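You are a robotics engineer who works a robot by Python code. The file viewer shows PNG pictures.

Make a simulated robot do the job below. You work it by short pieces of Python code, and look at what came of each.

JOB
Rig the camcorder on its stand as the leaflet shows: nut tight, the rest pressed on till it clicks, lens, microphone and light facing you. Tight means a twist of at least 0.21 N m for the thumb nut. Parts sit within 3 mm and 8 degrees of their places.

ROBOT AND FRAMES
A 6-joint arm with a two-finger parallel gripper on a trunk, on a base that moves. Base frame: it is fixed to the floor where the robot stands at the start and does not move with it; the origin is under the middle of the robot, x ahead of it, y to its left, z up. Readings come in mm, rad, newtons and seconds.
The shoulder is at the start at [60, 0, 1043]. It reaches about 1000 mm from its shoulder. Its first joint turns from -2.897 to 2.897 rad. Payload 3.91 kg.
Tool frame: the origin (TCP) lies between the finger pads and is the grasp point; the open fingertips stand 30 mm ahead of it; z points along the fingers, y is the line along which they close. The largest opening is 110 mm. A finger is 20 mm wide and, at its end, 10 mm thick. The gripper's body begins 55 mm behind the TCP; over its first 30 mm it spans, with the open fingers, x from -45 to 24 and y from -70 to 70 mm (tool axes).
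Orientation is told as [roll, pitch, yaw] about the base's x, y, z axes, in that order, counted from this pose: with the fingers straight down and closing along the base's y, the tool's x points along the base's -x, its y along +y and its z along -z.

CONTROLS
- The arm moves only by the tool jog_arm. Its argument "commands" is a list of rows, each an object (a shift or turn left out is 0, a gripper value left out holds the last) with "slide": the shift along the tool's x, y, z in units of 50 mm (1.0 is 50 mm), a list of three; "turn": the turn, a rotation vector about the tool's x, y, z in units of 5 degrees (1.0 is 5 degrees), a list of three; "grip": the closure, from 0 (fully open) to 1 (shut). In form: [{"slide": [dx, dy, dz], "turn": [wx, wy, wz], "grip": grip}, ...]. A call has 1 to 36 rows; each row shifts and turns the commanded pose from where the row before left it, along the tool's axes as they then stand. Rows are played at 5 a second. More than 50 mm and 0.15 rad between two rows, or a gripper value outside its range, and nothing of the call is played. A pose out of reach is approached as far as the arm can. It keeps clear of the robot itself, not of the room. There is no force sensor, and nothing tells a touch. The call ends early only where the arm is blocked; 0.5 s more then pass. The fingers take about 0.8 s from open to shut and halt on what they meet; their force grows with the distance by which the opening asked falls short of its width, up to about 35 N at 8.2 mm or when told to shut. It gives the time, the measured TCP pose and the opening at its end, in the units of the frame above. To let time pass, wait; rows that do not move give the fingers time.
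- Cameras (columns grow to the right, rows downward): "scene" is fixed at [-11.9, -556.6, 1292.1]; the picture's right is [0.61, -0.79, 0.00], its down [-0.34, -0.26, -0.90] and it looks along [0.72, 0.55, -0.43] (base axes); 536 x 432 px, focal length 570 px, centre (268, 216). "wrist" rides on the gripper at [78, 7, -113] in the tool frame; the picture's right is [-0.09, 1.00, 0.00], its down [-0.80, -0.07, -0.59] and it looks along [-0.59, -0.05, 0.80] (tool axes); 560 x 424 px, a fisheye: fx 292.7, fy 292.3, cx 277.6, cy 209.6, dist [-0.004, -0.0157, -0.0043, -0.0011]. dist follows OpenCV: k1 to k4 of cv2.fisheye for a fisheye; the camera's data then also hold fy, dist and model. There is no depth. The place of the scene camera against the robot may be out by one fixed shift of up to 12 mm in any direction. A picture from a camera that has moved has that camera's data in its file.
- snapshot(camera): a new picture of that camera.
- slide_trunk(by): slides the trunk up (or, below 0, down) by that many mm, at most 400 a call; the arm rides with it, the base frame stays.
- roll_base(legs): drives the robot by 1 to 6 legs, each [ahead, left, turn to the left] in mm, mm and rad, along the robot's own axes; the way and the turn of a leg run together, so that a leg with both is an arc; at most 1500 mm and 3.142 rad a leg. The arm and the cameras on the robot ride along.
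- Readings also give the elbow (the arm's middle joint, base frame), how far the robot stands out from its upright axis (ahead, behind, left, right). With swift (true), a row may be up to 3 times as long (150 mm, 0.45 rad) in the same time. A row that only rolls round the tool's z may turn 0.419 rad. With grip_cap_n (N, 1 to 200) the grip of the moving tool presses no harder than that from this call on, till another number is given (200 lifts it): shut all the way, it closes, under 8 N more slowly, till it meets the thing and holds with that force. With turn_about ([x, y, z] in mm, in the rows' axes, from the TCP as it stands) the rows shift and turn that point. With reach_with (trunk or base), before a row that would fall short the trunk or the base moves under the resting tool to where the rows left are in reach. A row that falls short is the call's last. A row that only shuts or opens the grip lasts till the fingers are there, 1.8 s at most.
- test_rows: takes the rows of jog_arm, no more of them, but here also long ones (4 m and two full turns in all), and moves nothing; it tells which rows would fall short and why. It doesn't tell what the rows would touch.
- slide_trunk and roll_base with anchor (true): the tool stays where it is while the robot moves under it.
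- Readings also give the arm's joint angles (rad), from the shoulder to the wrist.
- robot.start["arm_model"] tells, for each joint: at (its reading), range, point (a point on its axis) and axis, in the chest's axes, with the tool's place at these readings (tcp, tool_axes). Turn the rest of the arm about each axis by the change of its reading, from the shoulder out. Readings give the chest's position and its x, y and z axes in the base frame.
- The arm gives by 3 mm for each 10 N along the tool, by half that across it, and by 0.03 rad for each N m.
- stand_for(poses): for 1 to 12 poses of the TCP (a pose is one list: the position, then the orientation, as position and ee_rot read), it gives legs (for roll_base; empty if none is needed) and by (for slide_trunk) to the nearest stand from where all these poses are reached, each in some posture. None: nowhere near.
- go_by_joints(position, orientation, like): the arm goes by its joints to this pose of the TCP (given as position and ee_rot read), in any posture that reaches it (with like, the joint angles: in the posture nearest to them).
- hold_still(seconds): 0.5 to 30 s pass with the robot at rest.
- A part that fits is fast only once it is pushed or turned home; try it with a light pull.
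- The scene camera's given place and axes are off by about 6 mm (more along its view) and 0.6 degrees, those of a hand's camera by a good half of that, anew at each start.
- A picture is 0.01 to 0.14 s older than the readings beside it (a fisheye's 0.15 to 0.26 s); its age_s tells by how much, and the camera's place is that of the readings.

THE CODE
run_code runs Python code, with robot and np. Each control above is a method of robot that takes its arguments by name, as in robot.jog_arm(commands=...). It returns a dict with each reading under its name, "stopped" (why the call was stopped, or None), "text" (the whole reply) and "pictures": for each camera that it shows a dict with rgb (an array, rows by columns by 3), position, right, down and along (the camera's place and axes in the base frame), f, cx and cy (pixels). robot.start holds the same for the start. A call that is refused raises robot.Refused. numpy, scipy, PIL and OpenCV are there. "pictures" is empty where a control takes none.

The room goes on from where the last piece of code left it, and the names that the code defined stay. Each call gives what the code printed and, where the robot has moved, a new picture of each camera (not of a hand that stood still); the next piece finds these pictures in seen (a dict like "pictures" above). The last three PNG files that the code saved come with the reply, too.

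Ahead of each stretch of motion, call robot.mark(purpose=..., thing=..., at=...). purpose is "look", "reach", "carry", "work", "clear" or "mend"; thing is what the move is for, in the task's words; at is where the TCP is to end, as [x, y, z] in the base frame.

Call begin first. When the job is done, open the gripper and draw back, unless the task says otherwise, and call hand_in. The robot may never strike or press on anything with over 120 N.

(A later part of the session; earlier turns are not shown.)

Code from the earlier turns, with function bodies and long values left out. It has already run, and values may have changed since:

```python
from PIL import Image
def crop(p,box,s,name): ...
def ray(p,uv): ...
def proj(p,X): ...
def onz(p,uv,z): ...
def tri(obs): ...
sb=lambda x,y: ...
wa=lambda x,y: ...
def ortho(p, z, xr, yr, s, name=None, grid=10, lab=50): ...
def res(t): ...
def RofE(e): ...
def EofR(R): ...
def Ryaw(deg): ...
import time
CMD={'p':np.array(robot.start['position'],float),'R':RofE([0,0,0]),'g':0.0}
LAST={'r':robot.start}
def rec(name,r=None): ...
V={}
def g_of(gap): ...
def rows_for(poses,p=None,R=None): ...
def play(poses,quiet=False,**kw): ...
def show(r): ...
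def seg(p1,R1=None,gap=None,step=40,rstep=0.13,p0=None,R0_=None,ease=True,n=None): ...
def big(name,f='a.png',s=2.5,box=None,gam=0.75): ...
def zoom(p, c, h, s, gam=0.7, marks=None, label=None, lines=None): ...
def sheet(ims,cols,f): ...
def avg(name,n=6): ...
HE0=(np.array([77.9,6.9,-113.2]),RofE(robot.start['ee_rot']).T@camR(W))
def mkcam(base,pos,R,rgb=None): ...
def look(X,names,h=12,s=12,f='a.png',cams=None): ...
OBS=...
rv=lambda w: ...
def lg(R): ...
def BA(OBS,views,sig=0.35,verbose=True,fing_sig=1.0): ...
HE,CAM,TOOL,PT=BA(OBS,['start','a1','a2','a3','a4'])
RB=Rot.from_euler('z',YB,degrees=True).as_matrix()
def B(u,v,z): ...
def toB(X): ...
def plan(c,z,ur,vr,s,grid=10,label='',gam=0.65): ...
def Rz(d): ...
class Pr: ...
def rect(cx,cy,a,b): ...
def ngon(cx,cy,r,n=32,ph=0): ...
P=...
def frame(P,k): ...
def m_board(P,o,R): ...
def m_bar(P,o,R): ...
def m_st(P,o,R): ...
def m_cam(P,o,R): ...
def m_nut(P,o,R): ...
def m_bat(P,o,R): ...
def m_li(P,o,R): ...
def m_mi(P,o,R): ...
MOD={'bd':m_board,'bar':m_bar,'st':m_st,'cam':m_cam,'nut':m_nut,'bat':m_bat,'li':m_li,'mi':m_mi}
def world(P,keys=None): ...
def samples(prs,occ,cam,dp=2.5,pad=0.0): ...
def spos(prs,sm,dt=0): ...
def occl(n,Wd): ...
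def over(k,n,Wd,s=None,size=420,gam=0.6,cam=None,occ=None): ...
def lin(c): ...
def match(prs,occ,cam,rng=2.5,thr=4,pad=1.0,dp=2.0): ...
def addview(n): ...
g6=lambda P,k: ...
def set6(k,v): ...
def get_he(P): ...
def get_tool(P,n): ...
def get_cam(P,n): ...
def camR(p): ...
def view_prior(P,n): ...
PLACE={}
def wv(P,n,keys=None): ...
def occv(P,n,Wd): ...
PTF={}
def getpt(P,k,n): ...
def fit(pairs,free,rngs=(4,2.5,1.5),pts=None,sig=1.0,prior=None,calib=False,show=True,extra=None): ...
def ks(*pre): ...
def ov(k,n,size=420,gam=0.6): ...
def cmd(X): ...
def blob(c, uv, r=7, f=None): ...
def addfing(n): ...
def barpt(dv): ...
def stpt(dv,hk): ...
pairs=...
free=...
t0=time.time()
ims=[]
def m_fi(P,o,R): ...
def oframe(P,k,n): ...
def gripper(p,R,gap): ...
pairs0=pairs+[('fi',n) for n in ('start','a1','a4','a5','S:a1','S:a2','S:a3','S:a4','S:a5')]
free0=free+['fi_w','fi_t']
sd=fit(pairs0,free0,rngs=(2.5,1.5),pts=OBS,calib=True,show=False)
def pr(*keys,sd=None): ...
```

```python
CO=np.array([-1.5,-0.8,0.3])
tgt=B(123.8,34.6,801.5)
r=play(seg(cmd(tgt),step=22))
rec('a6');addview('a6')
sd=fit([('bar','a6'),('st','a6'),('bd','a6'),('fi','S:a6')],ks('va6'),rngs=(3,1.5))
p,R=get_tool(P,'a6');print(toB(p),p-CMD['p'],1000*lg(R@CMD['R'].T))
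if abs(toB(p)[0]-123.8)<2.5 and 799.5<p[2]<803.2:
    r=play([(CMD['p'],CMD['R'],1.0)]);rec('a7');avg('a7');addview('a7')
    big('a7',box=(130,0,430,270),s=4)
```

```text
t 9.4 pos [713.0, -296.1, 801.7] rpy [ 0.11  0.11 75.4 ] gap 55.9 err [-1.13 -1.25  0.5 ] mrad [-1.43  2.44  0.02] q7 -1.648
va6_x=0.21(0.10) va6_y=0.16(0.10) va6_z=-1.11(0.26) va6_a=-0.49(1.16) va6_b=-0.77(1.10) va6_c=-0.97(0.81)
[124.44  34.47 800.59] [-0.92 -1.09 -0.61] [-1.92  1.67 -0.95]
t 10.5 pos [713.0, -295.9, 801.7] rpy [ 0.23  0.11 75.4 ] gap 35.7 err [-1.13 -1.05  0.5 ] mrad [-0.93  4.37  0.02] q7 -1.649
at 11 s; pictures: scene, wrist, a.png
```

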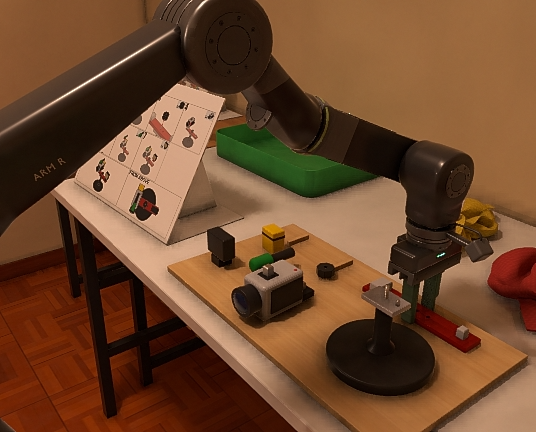

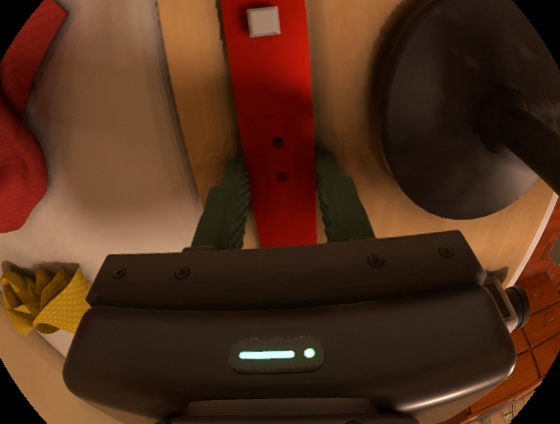

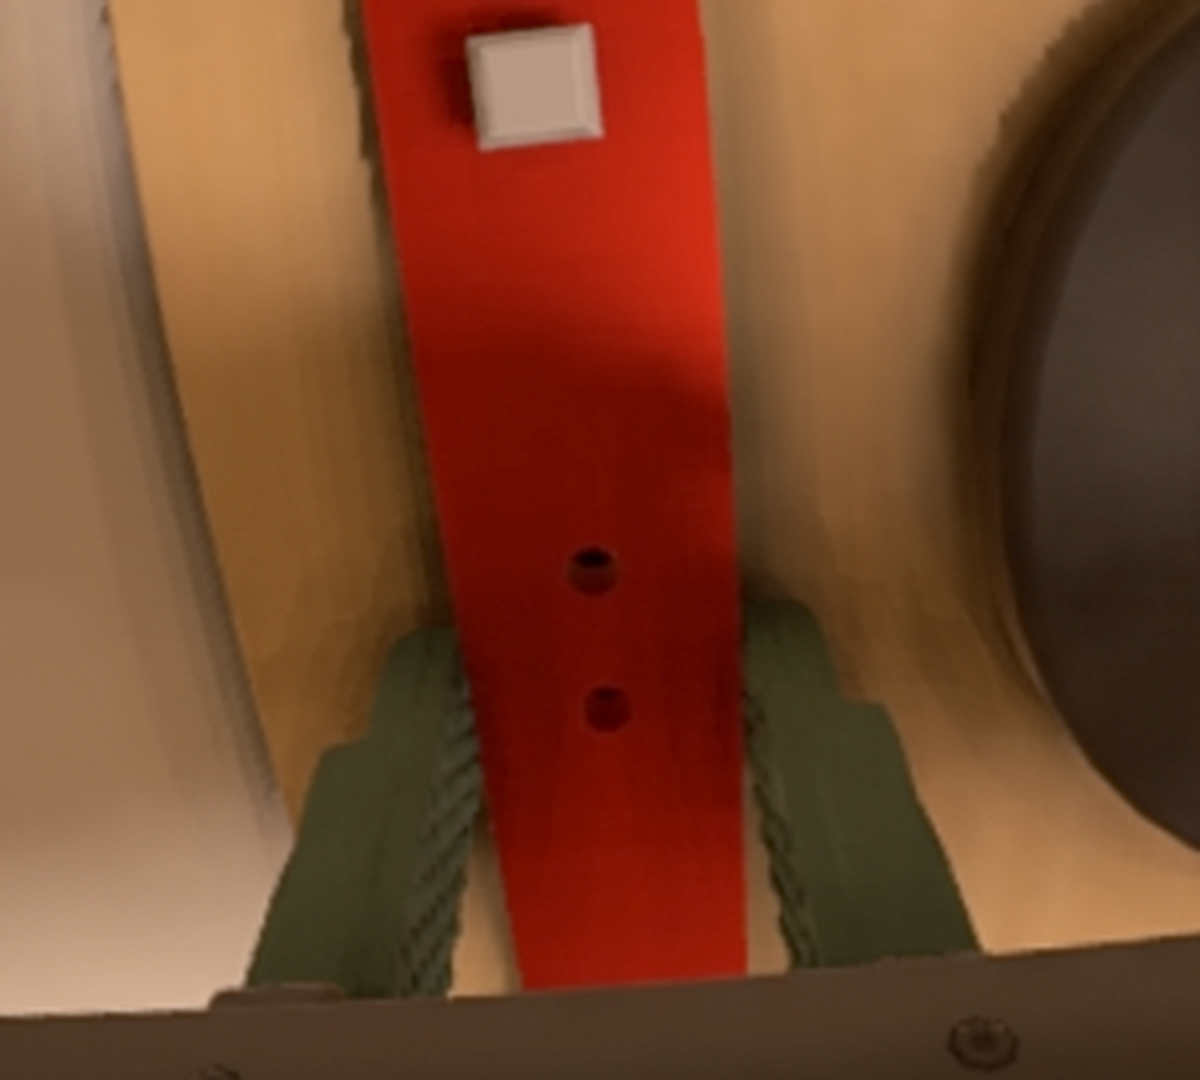

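```python
def bez(ctrl,R1=None,gap=None,step=35,rstep=0.13,rot_span=(0,1),gap_from=0.0,via=None):
    C=np.array([CMD['p']]+[np.array(c,float) for c in ctrl]);from math import comb
    n=len(C)-1;tt=np.linspace(0,1,400)
    Q=sum(comb(n,i)*(tt**i*(1-tt)**(n-i))[:,None]*C[i] for i in range(n+1))
    s=np.r_[0,np.cumsum(np.linalg.norm(np.diff(Q,axis=0),axis=1))];L=s[-1];s/=L
    Ra=CMD['R'];R1=Ra if R1 is None else R1
    w=lg(R1@Ra.T) if via is None else np.array([0,0,np.radians(via)])
    a,b=rot_span
    N=max(2,int(np.ceil(1.35*L/step)))
    while True:
        t=np.arange(1,N+1)/N;e=0.35*t+0.65*(3*t*t-2*t**3)
        f=np.clip((t-a)/(b-a),0,1);f=0.6*f+0.4*(3*f*f-2*f**3)
        if np.diff(np.r_[0,f]).max()*np.linalg.norm(w)<=rstep: break
        N+=1
    return [(np.array([np.interp(ei,s,Q[:,k]) for k in range(3)]),rv(w*fi)@Ra,None if (gap is None or ti<gap_from) else g_of(gap)) for ei,fi,ti in zip(e,f,t)]
robot.mark(purpose='carry',thing='red bar',at=B(-0.5,-0.7,901).tolist())
p0=CMD['p'];pe=cmd(B(42,-0.7,934))
r=play(bez([p0+[0,0,80],cmd(B(100,20,934)),pe],step=32))
rec('b1');avg('b1');addview('b1')
big('b1',box=(180,0,460,270),s=4)
Image.fromarray(zoom(V['b1']['S'],(400,265),(80,55),7)).save('b.png')
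```

```text
t 12.5 pos [625.4, -307.3, 935.3] rpy [ 0.23  0.   75.4 ] gap 35.7 err [-0.65  0.93  1.6 ] mrad [1.01 3.87 0.02] q7 -1.712
at 12 s; pictures: scene, wrist, a.png, b.png
```

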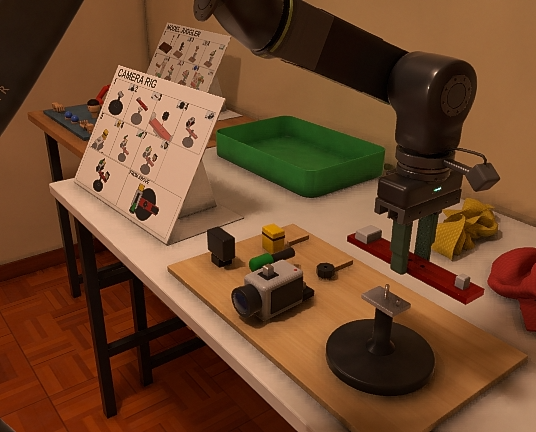

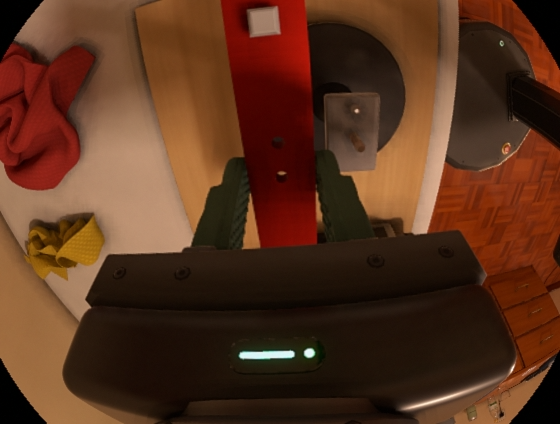

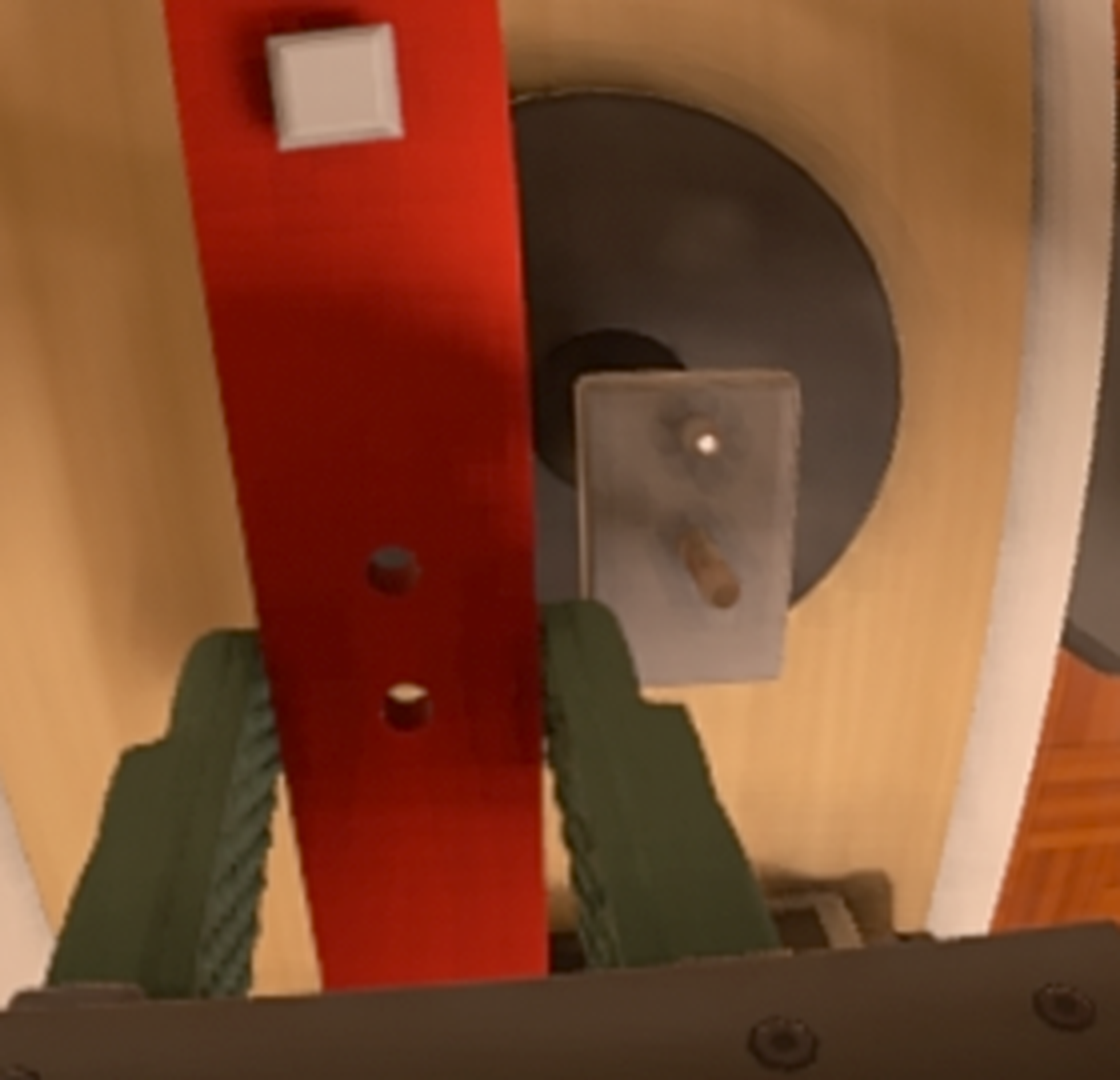

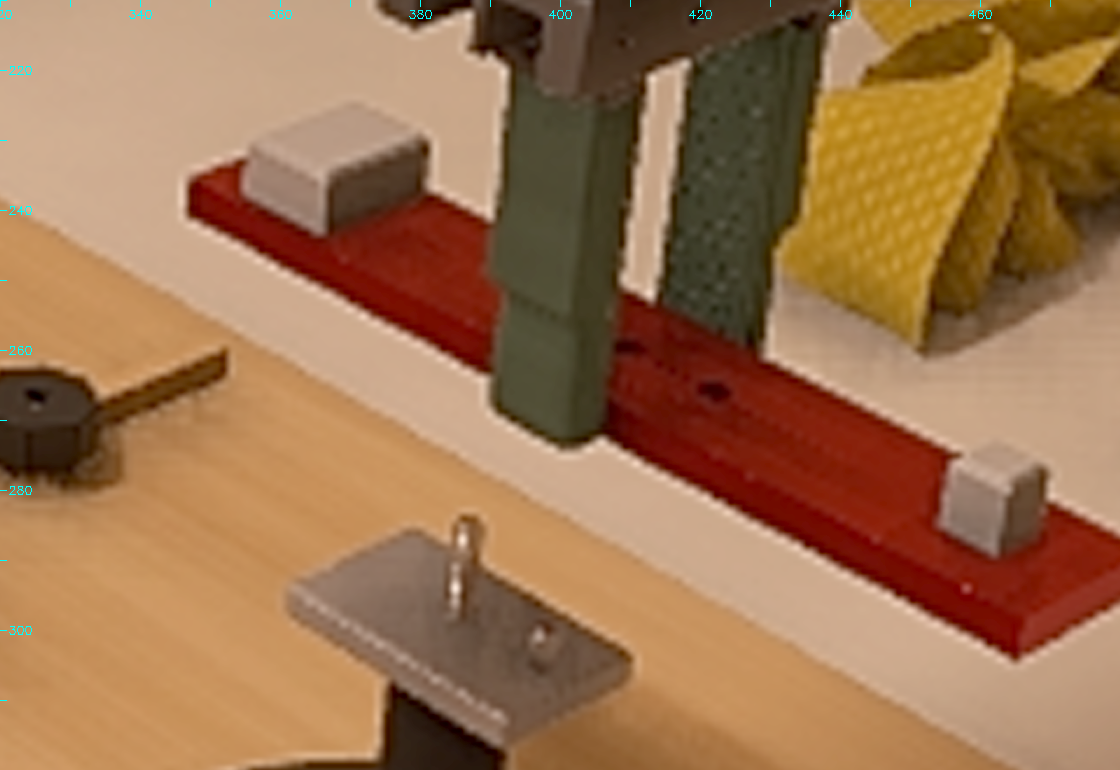

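```python
def hold(k,n0,views,tag=None):
    # object k rides with the tool, starting from its pose in view n0
    tag=tag or 'h'+k
    o,R=oframe(P,k,n0);p,Rt=get_tool(P,n0)
    HELD[tag]=Rt.T@R;set6(tag,np.r_[Rt.T@(o-p),0,0,0])
    def f(P,n):
        p,Rt=get_tool(P,n);d=g6(P,tag);return p+Rt@d[:3],Rt@rv(d[3:]/1000)@HELD[tag]
    HF[tag]=f
    for n in views: PLACE[k,n]=f
HELD={};HF={}
hold('bar','a6',['a7','b1'])
P.update(stud_r=3.,pin_r=3.,hole_r=3.3)
def m_st(P,o,R): return [Pr(rect(0,0,P['pl_a'],P['pl_b']),P['pl_z']-P['pl_t'],P['pl_z'],o,R,skip=('sil',)),Pr(ngon(0,0,P['base_r'],48),P['zb'],P['base_z'],o,R,True,skip=('sil',),w=0.3),Pr(ngon(0,0,P['col_r']),P['base_z']+15,P['pl_z']-P['pl_t'],o,R,True,skip=('top','bot')),
  Pr(ngon(0,0,P['stud_r'],16),P['pl_z']+2,P['pl_z']+P['stud_h']-2,o,R,True,skip=('top','bot'))]
MOD['st']=m_st
c=get_cam(P,'b1')
def circ(o,R,r,n=40): return np.c_[ngon(0,0,r,n),np.zeros(n)][list(range(n))+[0]]@R.T+o
def showb(n):
    c=get_cam(P,n);o,R=oframe(P,'bar',n)
    L=[proj(c,circ(getpt(P,h,n),R,P['hole_r'])) for h in ('h1','h2')]
    L2=[proj(c,circ(getpt(P,'stud',n),RB,2.1)),proj(c,circ(getpt(P,'pin',n),RB,1.8)),proj(c,circ(getpt(P,'stud',n)-[0,0,P['stud_h']],RB,3))]
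    return [zoom(c,proj(c,o+R@[0,-10,0]),(20,32),14,gam=.5,lines=L),zoom(c,proj(c,getpt(P,'stud',n))-[2,20],(20,32),14,gam=.5,lines=L2),zoom(c,proj(c,getpt(P,'stud',n))-[2,20],(20,32),14,gam=.5)]
fit([('st','b1'),('bd','b1'),('fi','S:b1'),('bar','b1'),('bar','S:b1')],ks('vb1','hbar'),rngs=(4,2.5,1.5))
sheet(showb('b1'),3,'a.png')
sheet([ov('bar','b1',size=700),ov('bar','S:b1',size=700),ov('st','b1',size=700),ov('st','S:b1',size=700)],2,'b.png')
```

```text
vb1_x=0.55(0.31) vb1_y=-0.09(0.15) vb1_z=-0.66(0.30) vb1_a=1.45(1.13) vb1_b=-0.56(1.17) vb1_c=-2.10(1.16) hbar_x=-0.19(0.10) hbar_y=-0.08(0.11) hbar_z=22.52(0.32) hbar_a=0.85(6.43) hbar_b=4.97(3.33) hbar_c=3.09(1.76)
at 12 s; pictures: a.png, b.png
```

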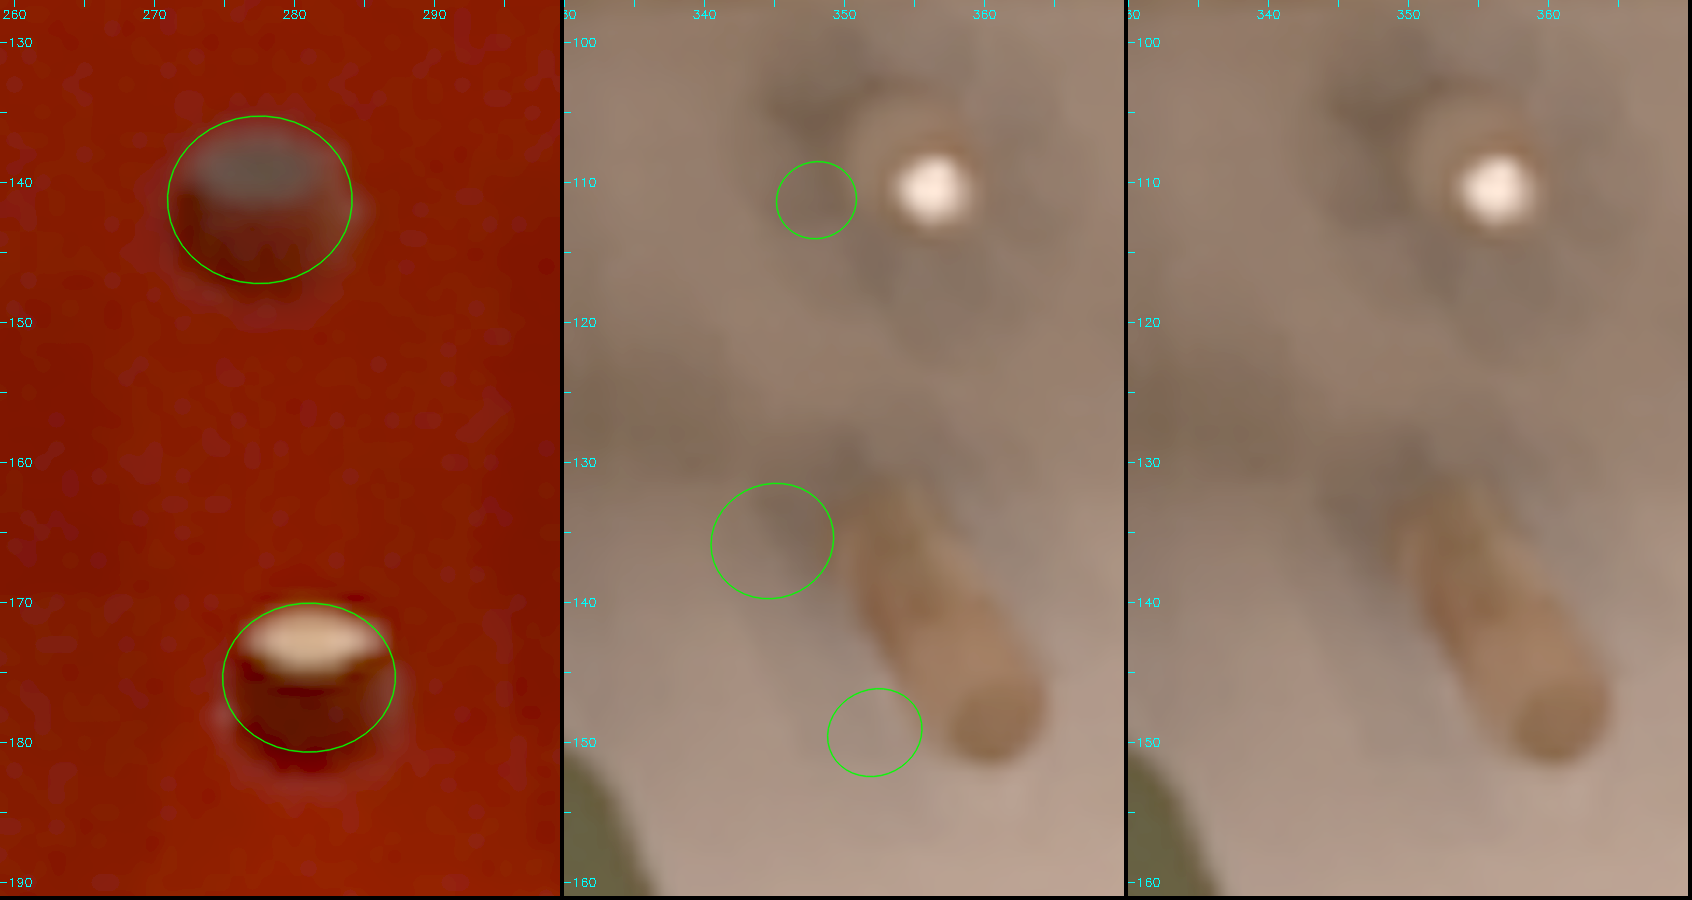

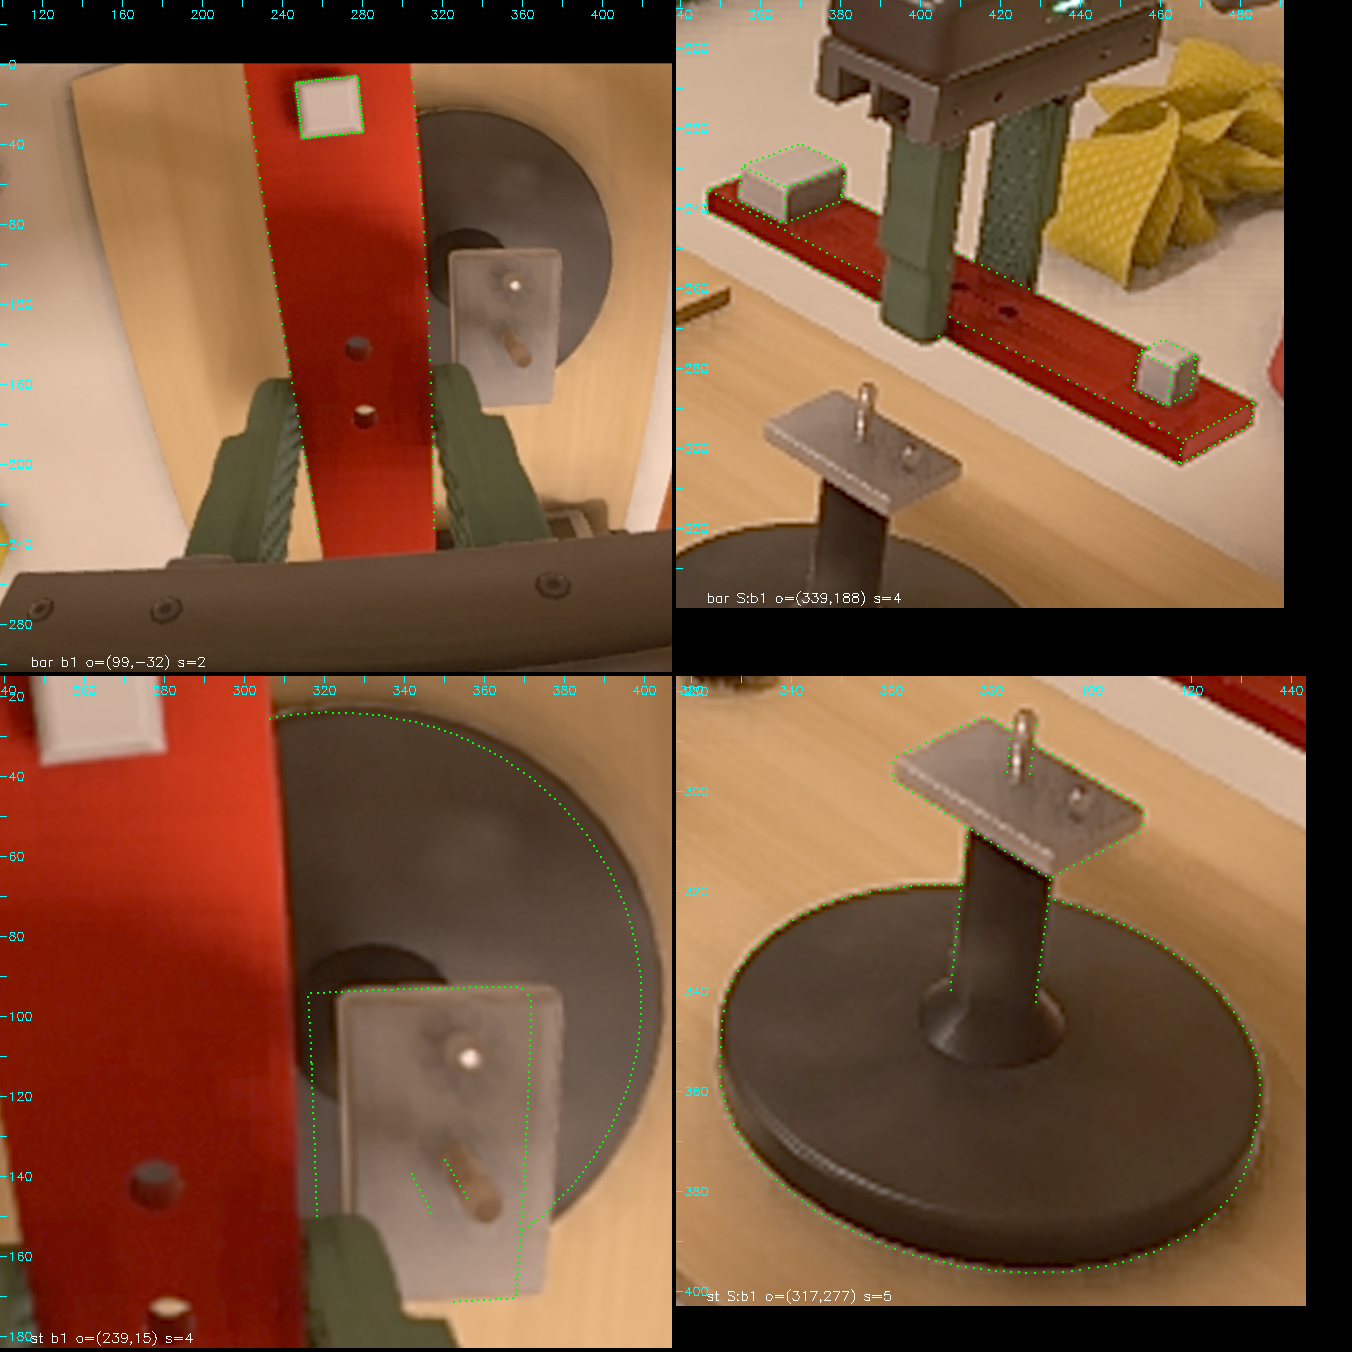

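```python
print(V['b1']['W']['age_s'],V['b1']['S']['age_s'],V['b1']['W']['position'],get_cam(P,'b1')['position'])
r=robot.hold_still(seconds=0.5);LAST['r']=r;show(r)
rec('b2');avg('b2');addview('b2');PLACE['bar','b2']=HF['hbar']
print(V['b2']['W']['position'])
print(np.abs(V['b2']['W']['rgb'].astype(float)-V['b1']['W']['rgb']).mean(),np.abs(V['b2']['S']['rgb'].astype(float)-V['b1']['S']['rgb']).mean())
sheet([ov('st','b1',size=700),ov('st','b2',size=700),ov('bar','S:b2',size=700),ov('bd','b1',size=700)],2,'b.png')
```

```text
0.221 0.127 [ 598.  -382.1 1047. ] [ 601.23 -381.7  1047.75]
t 13.0 pos [625.8, -307.5, 935.6] rpy [ 0.23  0.11 75.4 ] gap 35.7 err [-0.25  0.73  1.9 ] mrad [-0.93  4.37  0.02] q7 -1.712
[ 598.5 -382.3 1047.4]
3.830254660826595 0.8141727704072231
at 13 s; pictures: scene, wrist, b.png
```

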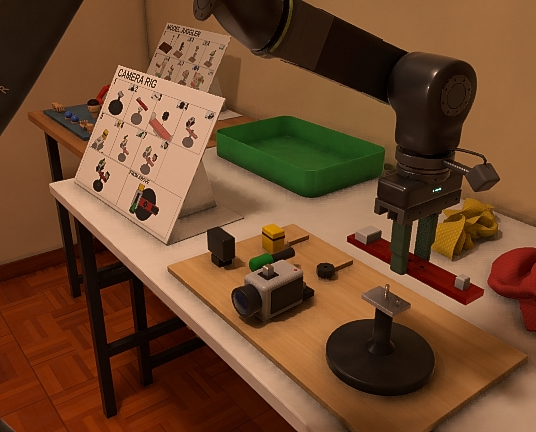

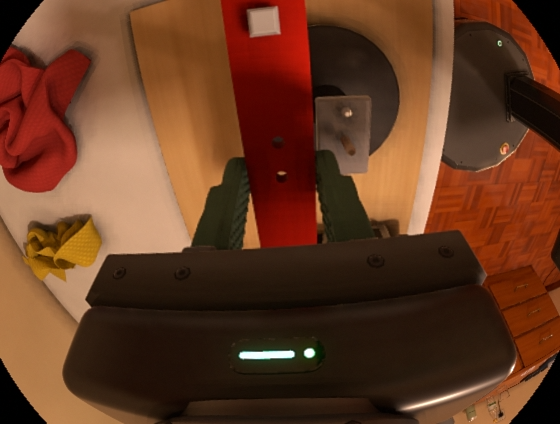

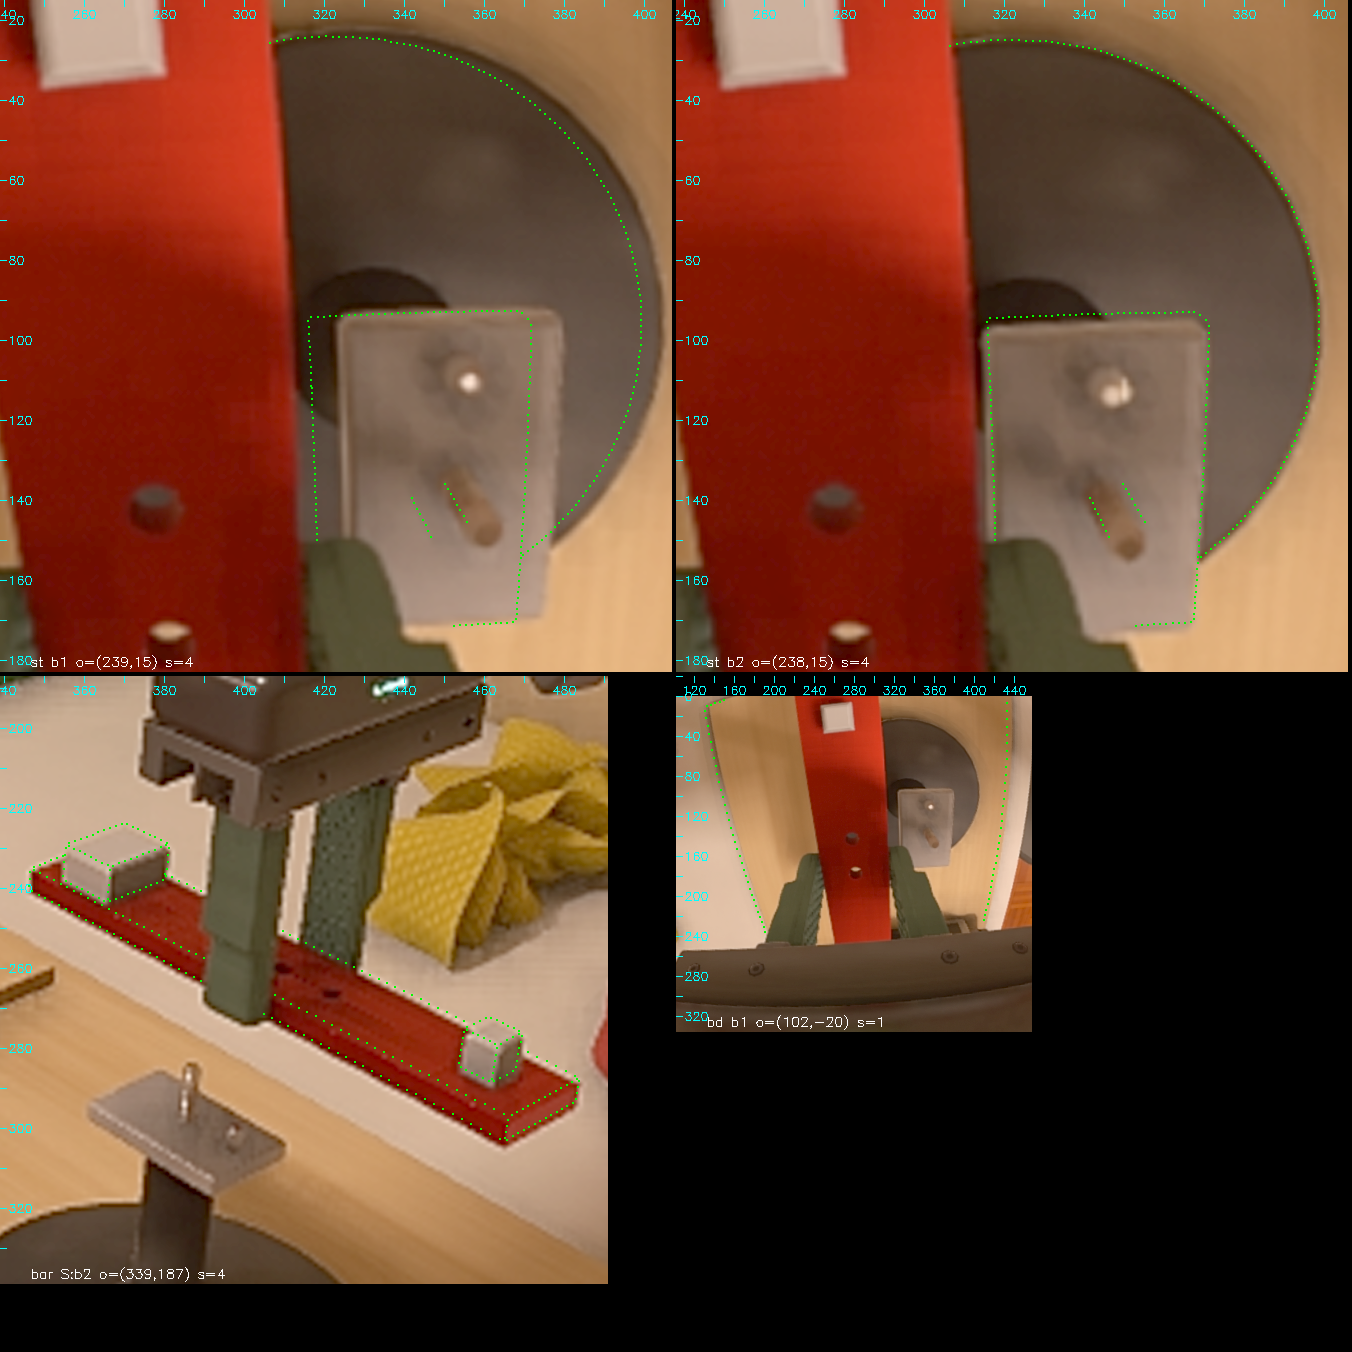

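```python
order=['start','a1','a2','a3','a4','a5','a6']
for a,b in zip(order[:-1],order[1:]):
    d=V[a]['cp']-V[b]['cp'];L=np.linalg.norm(d);V[b]['lagdir']=(d/L,lg(V[a]['cR']@V[b]['cR'].T)/L);P['lag_'+b]=0.
def view_prior(P,n):
    p,R=get_tool(P,n);e=V[n];co=g6(P,'co')
    if 'lagdir' in e: s=P['lag_'+n];p=p-s*e['lagdir'][0];R=rv(-s*e['lagdir'][1])@R
    if 'Wr' not in e: U,_,Vt=np.linalg.svd(camR(e['W']));e['Wr']=U@Vt
    r=[(p-e['p'])/0.9,lg(R@e['R'].T)*1000/2,(p+R@HE0[0]-e['W']['position'])/0.9,lg(R@HE0[1]@e['Wr'].T)*1000/2]
    if not e.get('contact'): r+=[(p-e['cp']-co[:3])/0.8,(lg(R@e['cR'].T)*1000-co[3:])/3]
    return np.concatenate(r)
for n in ('a1','a2','a3','a4','a5'):
    V[n+'s']={k:v for k,v in V[n].items() if k!='lagdir'};addview(n+'s')
sheet(showb('b2'),3,'a.png')
```

```text
at 13 s; pictures: a.png
```

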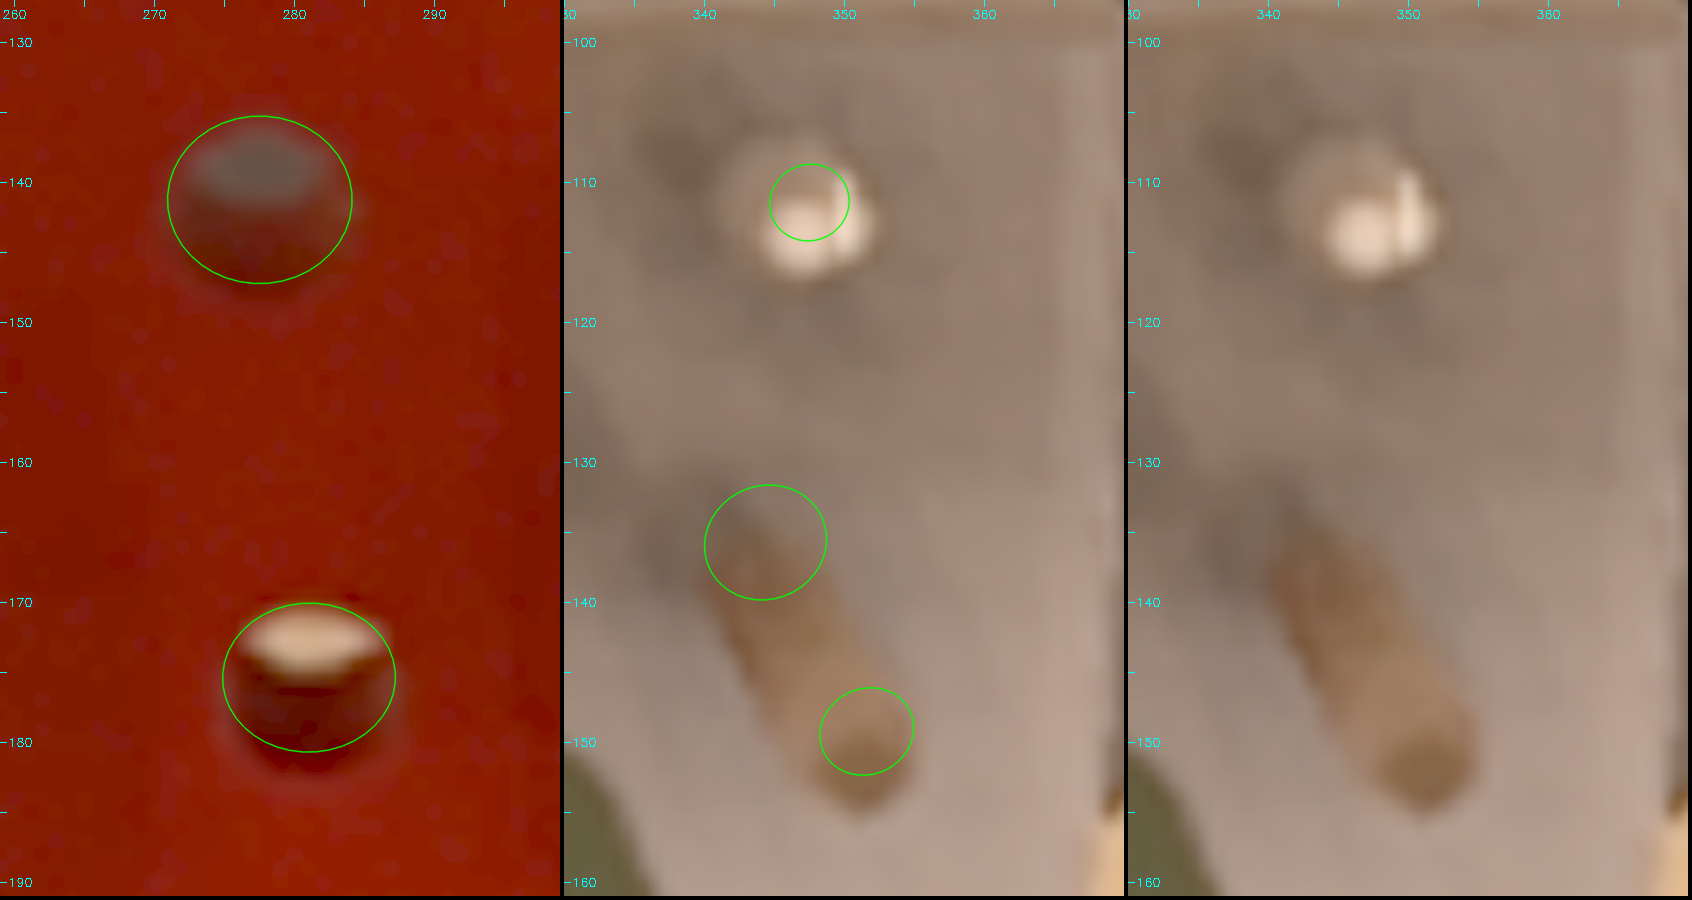

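```python
OBS['stud'].update(b2=(351.1,152.1),b1=(360.4,148.6));OBS['pin'].update(b2=(347.1,113.8),b1=(356.4,110.5))
OBS['h1'].update(b2=(281.1,176.1));OBS['h2'].update(b2=(277.7,142.0))
d=RB@np.array([58,21,-3.]);V['b1']['lagdir']=(d/np.linalg.norm(d),np.zeros(3));P['lag_b1']=5.5
set6('vb1',np.r_[V['b1']['lagdir'][0]*5.5+RB@[0,-1.5,0],0,0,0]);set6('vb2',np.r_[RB@[0,-1.5,0],0,0,0])
fit([('st','b1'),('bd','b1'),('st','b2'),('bd','b2')],ks('vb1','vb2')+['lag_b1'],pts={k:{n:OBS[k][n] for n in ('b1','b2')} for k in ('stud','pin')},rngs=(3,2))
fit([('st','a7'),('bd','a7')],ks('va7'),rngs=(3,2))
pairs1=pairs+[('fi',n) for n in ('start','a4','a5','S:a1s','S:a2s','S:a3s','S:a4s','S:a5s','S:b2','S:a7')]+[(k,n) for k in ('st','bd') for n in ('a6','a7','b1','b2','S:b2')]+[('bar',n) for n in ('a6','b2','S:b2')]
free1=ks('he','sc','co','fg','fi','lag','hbar',*['v'+n for n in V],'bd','bar','blk','lp','st','pl','base','col','ptred','ptnut','stud')+['pin_h','zb','cam_u','cam_v','cam_z','cam_yaw','li_u','li_v','li_z']
t0=time.time()
sd=fit(pairs1,free1,rngs=(2,1.5),pts=OBS,calib=True,show=False,prior={k:(0,3) for k in ks('lag')});print(time.time()-t0)
pr(*ks('he','sc','co','fg','fi','lag','hbar','bar','st','pl','stud','pin','blk','lp'),'zb',sd=sd)
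for n in V:
    p,R=get_tool(P,n);print(n,toB(p),p-V[n]['cp'],1000*lg(R@V[n]['cR'].T))
for k in ('h1','h2','stud','pin'): print(k,toB(getpt(P,k,'b2')),{n:np.round(proj(get_cam(P,n),getpt(P,k,n))-uv,1).tolist() for n,uv in OBS[k].items()})
o,R=oframe(P,'bar','b2');print(np.degrees(lg(RB.T@R)))
```

```text
vb1_x=5.55(0.13) vb1_y=-0.62(0.18) vb1_z=-1.41(0.28) vb1_a=-0.97(1.14) vb1_b=-1.15(1.00) vb1_c=-0.39(1.11) vb2_x=-0.89(0.12) vb2_y=-0.95(0.18) vb2_z=-1.60(0.28) vb2_a=0.43(1.12) vb2_b=0.22(0.97) vb2_c=-1.14(1.08) lag_b1=6.34(0.52)
va7_x=-0.45(0.15) va7_y=-0.48(0.22) va7_z=-1.17(0.26) va7_a=-0.23(1.18) va7_b=-0.58(1.13) va7_c=-1.38(1.17)
40.131391763687134
bar_u=123.58(0.25) bar_v=34.34(0.27) bar_z=779.08(0.96) bar_yaw=0.09(0.09) bar_w=35.81(0.15) bar_l=200.52(0.55) bar_t=8.61(0.27) blk_v=76.32(0.23) blk_a=29.71(0.41) blk_b=21.49(0.36) blk_h=13.82(0.39) lp_v=-79.77(0.15) lp_a=11.82(0.14) lp_b=11.71(0.13) lp_h=13.21(0.60) st_u=-0.57(0.26) st_v=-0.73(0.26) st_yaw=-0.26(0.22) pl_z=869.14(0.96) pl_a=36.13(0.24) pl_b=55.82(0.25) pl_t=5.50(0.38) he_x=-0.05(0.22) he_y=-1.19(0.15) he_z=0.18(0.93) he_a=-1.84(0.81) he_b=-2.18(1.05) he_c=10.02(0.92) sc_x=2.66(0.95) sc_y=-5.16(1.00) sc_z=-3.24(1.32) sc_a=-10.39(0.86) sc_b=-0.41(1.07) sc_c=7.64(1.19) co_x=-1.61(0.26) co_y=-1.00(0.26) co_z=0.41(0.26) co_a=0.23(0.81) co_b=3.22(0.82) co_c=-1.14(0.82) fg_y=0.84(0.08) fg_z=-0.05(0.90) fi_w=19.36(0.18) fi_t=10.27(0.12) stud_h=22.11(0.28) pin_h=9.26(0.30) hbar_x=-0.32(0.18) hbar_y=-0.00(0.09) hbar_z=21.98(0.95) hbar_a=0.80(6.60) hbar_b=4.06(3.37) hbar_c=3.28(1.76) stud_r=2.80(0.23) pin_r=3.00 lag_a1=0.29(0.65) lag_a2=-0.19(0.48) lag_a3=0.38(0.44) lag_a4=-0.63(0.41) lag_a5=1.55(0.55) lag_a6=-0.30(0.61) lag_b1=6.03(0.56) zb=769.81(0.95)
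start [-262.29  468.84 1022.34] [-0.53 -0.55  0.24] [-0.17  2.17 -0.18]
a1 [-167.73  377.63 1012.59] [-2.32  0.13  0.59] [ 0.21  4.38 -4.38]
a2 [-67.3  272.85 990.92] [-1.76 -1.7   0.92] [ 1.57  3.15 -0.19]
a3 [ 29.69 158.97 960.9 ] [-1.84 -1.46  0.9 ] [ 2.15  2.81 -0.42]
a4 [106.85  52.12 924.94] [-2.32 -2.4  -0.06] [ 0.33  1.3  -0.81]
a5 [123.9   36.32 846.1 ] [-1.48 -0.07  1.4 ] [-0.63  5.7  -2.38]
a6 [124.25  34.55 801.29] [-1.08 -0.96  0.09] [-1.68  2.55 -1.25]
a7 [123.71  34.06 801.23] [-1.72 -1.3   0.03] [-0.73  4.47 -1.15]
b1 [ 47.72   1.99 934.31] [4.72 0.35 0.61] [ 0.37  3.41 -0.28]
b2 [ 42.01  -0.05 934.36] [-1.33 -0.18  0.66] [ 0.24  5.34 -0.9 ]
a1s [-167.56  377.13 1012.58] [-2.28 -0.39  0.58] [ 0.01  5.07 -4.14]
a2s [-66.85 272.69 990.79] [-1.37 -1.97  0.79] [ 0.64  2.59 -0.95]
a3s [ 29.78 159.18 960.52] [-1.7  -1.29  0.52] [2.21 2.96 0.5 ]
a4s [107.19  53.29 924.73] [-1.7  -1.35 -0.27] [ 0.41  0.46 -2.06]
a5s [123.91  35.2  844.58] [-1.76 -1.16 -0.12] [-1.28  5.2  -0.14]
h1 [ 41.89   0.25 912.38] {'S': [-0.1, -0.0], 'start': [0.1, 0.0], 'a1': [0.1, -0.0], 'a2': [0.0, -0.0], 'a3': [-0.3, -0.0], 'a4': [0.1, 0.1], 'a5': [0.0, 0.0], 'b2': [0.1, 0.1]}
h2 [ 41.86 -19.75 912.44] {'S': [0.2, 0.2], 'start': [0.2, 0.2], 'a1': [0.1, 0.0], 'a2': [-0.0, 0.0], 'a3': [0.0, -0.1], 'a4': [0.1, -0.3], 'a5': [-0.0, 0.0], 'b2': [-0.0, -0.0]}
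stud [ -0.57  -0.73 891.25] {'a4': [-0.1, -0.2], 'a2': [-0.1, -0.1], 'start': [-0.4, 0.2], 'S': [0.4, 0.1], 'b2': [-0.1, -0.1], 'b1': [0.1, -0.0]}
pin [ -0.66 -20.73 878.4 ] {'a4': [0.1, -0.1], 'S': [0.2, 0.1], 'b2': [-0.1, 0.1], 'b1': [-0.1, 0.0]}
[-0.17  0.19 -0.09]
at 13 s; pictures: none, as the robot has not moved
```

```python
def settle(poses,n=2): return poses+[(poses[-1][0],poses[-1][1],None)]*n
def locate(n,keys,rngs=(4,2.5,1.5),scene=('fi',),pts=None,extra_free=(),show=False,prior=None):
    addview(n)
    sd=fit([(k,n) for k in keys]+[(k,'S:'+n) for k in scene],ks('v'+n)+list(extra_free),rngs=rngs,pts=pts,show=show,prior=prior)
    p,R=get_tool(P,n);print(n,'tool(B)',toB(p),'minus cmd',(p-V[n]['cp'])@RB,'mrad',1000*lg(R@V[n]['cR'].T)@RB)
    return sd
p0=CMD['p'];d=RB@np.array([-42.46,-0.98,-9.])
r=play(settle(bez([p0+RB@[-36,-0.8,0],p0+d],R1=Rz(-0.05)@CMD['R'],step=16)))
rec('b3');avg('b3');PLACE['bar','b3']=HF['hbar']
locate('b3',['st','bd'],scene=('fi','bar'))
print(toB(getpt(P,'h1','b3'))-toB(getpt(P,'stud','b3')),toB(getpt(P,'h2','b3'))-toB(getpt(P,'pin','b3')))
sheet([ov('st','b3',size=700),ov('bar','S:b3',size=700)],2,'a.png')
```

```text
t 14.2 pos [584.1, -300.3, 925.9] rpy [ 0.23  0.11 75.4 ] gap 35.7 err [-0.63 -1.89  1.2 ] mrad [-0.93  4.38  0.89] q7 -1.724
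b3 tool(B) [ -0.34  -1.63 925.76] minus cmd [-1.13 -1.1   1.06] mrad [-1.19  3.71 -0.35]
[ 0.15 -0.6  12.53] [ 0.2  -0.6  25.44]
at 14 s; pictures: scene, wrist, a.png
```

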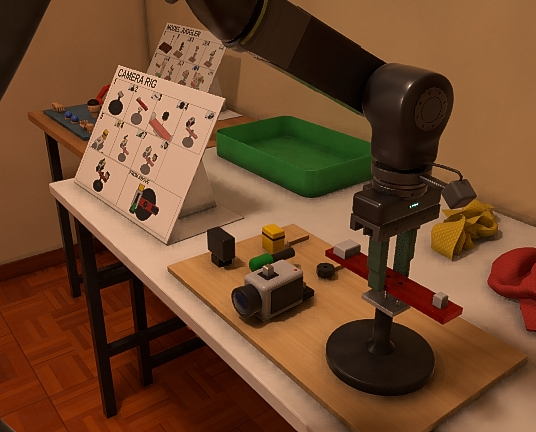

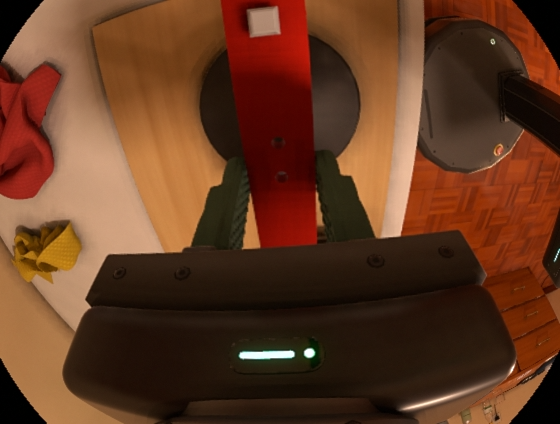

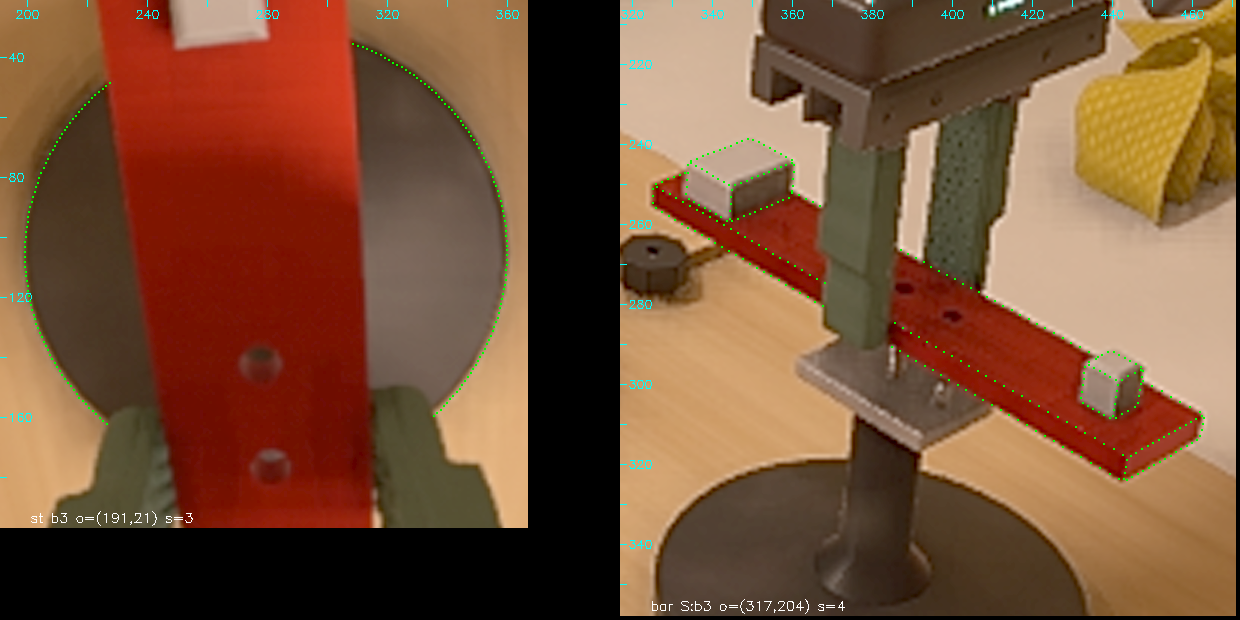

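```python
p0=CMD['p']
r=play(settle([(p0+RB@[-0.15,0.5,-3],CMD['R'],None)]+seg(p0+RB@[-0.15,0.5,-13],p0=p0+RB@[-0.15,0.5,-3],n=3,ease=False)))
rec('b4');V['b4']['contact']=True;PLACE['bar','b4']=HF['hbar']
locate('b4',['st','bd'],scene=('fi','bar'))
print(toB(getpt(P,'h1','b4'))-toB(getpt(P,'stud','b4')),toB(getpt(P,'h2','b4'))-toB(getpt(P,'pin','b4')))
sheet([zoom(V['b4']['W'],(280,160),(40,35),10,gam=.5),ov('bar','S:b4',size=700)],2,'a.png')
```

```text
t 15.5 pos [585.0, -299.1, 913.3] rpy [ 0.23  0.11 75.4 ] gap 35.7 err [ 0.29 -1.21  1.6 ] mrad [-0.93  4.38  0.89] q7 -1.723
b4 tool(B) [ -0.69  -1.02 912.55] minus cmd [-1.33 -0.99  0.85] mrad [-2.39  6.3   0.09]
[-0.26 -0.02 -0.67] [-0.2  -0.02 12.25]
at 16 s; pictures: scene, wrist, a.png
```

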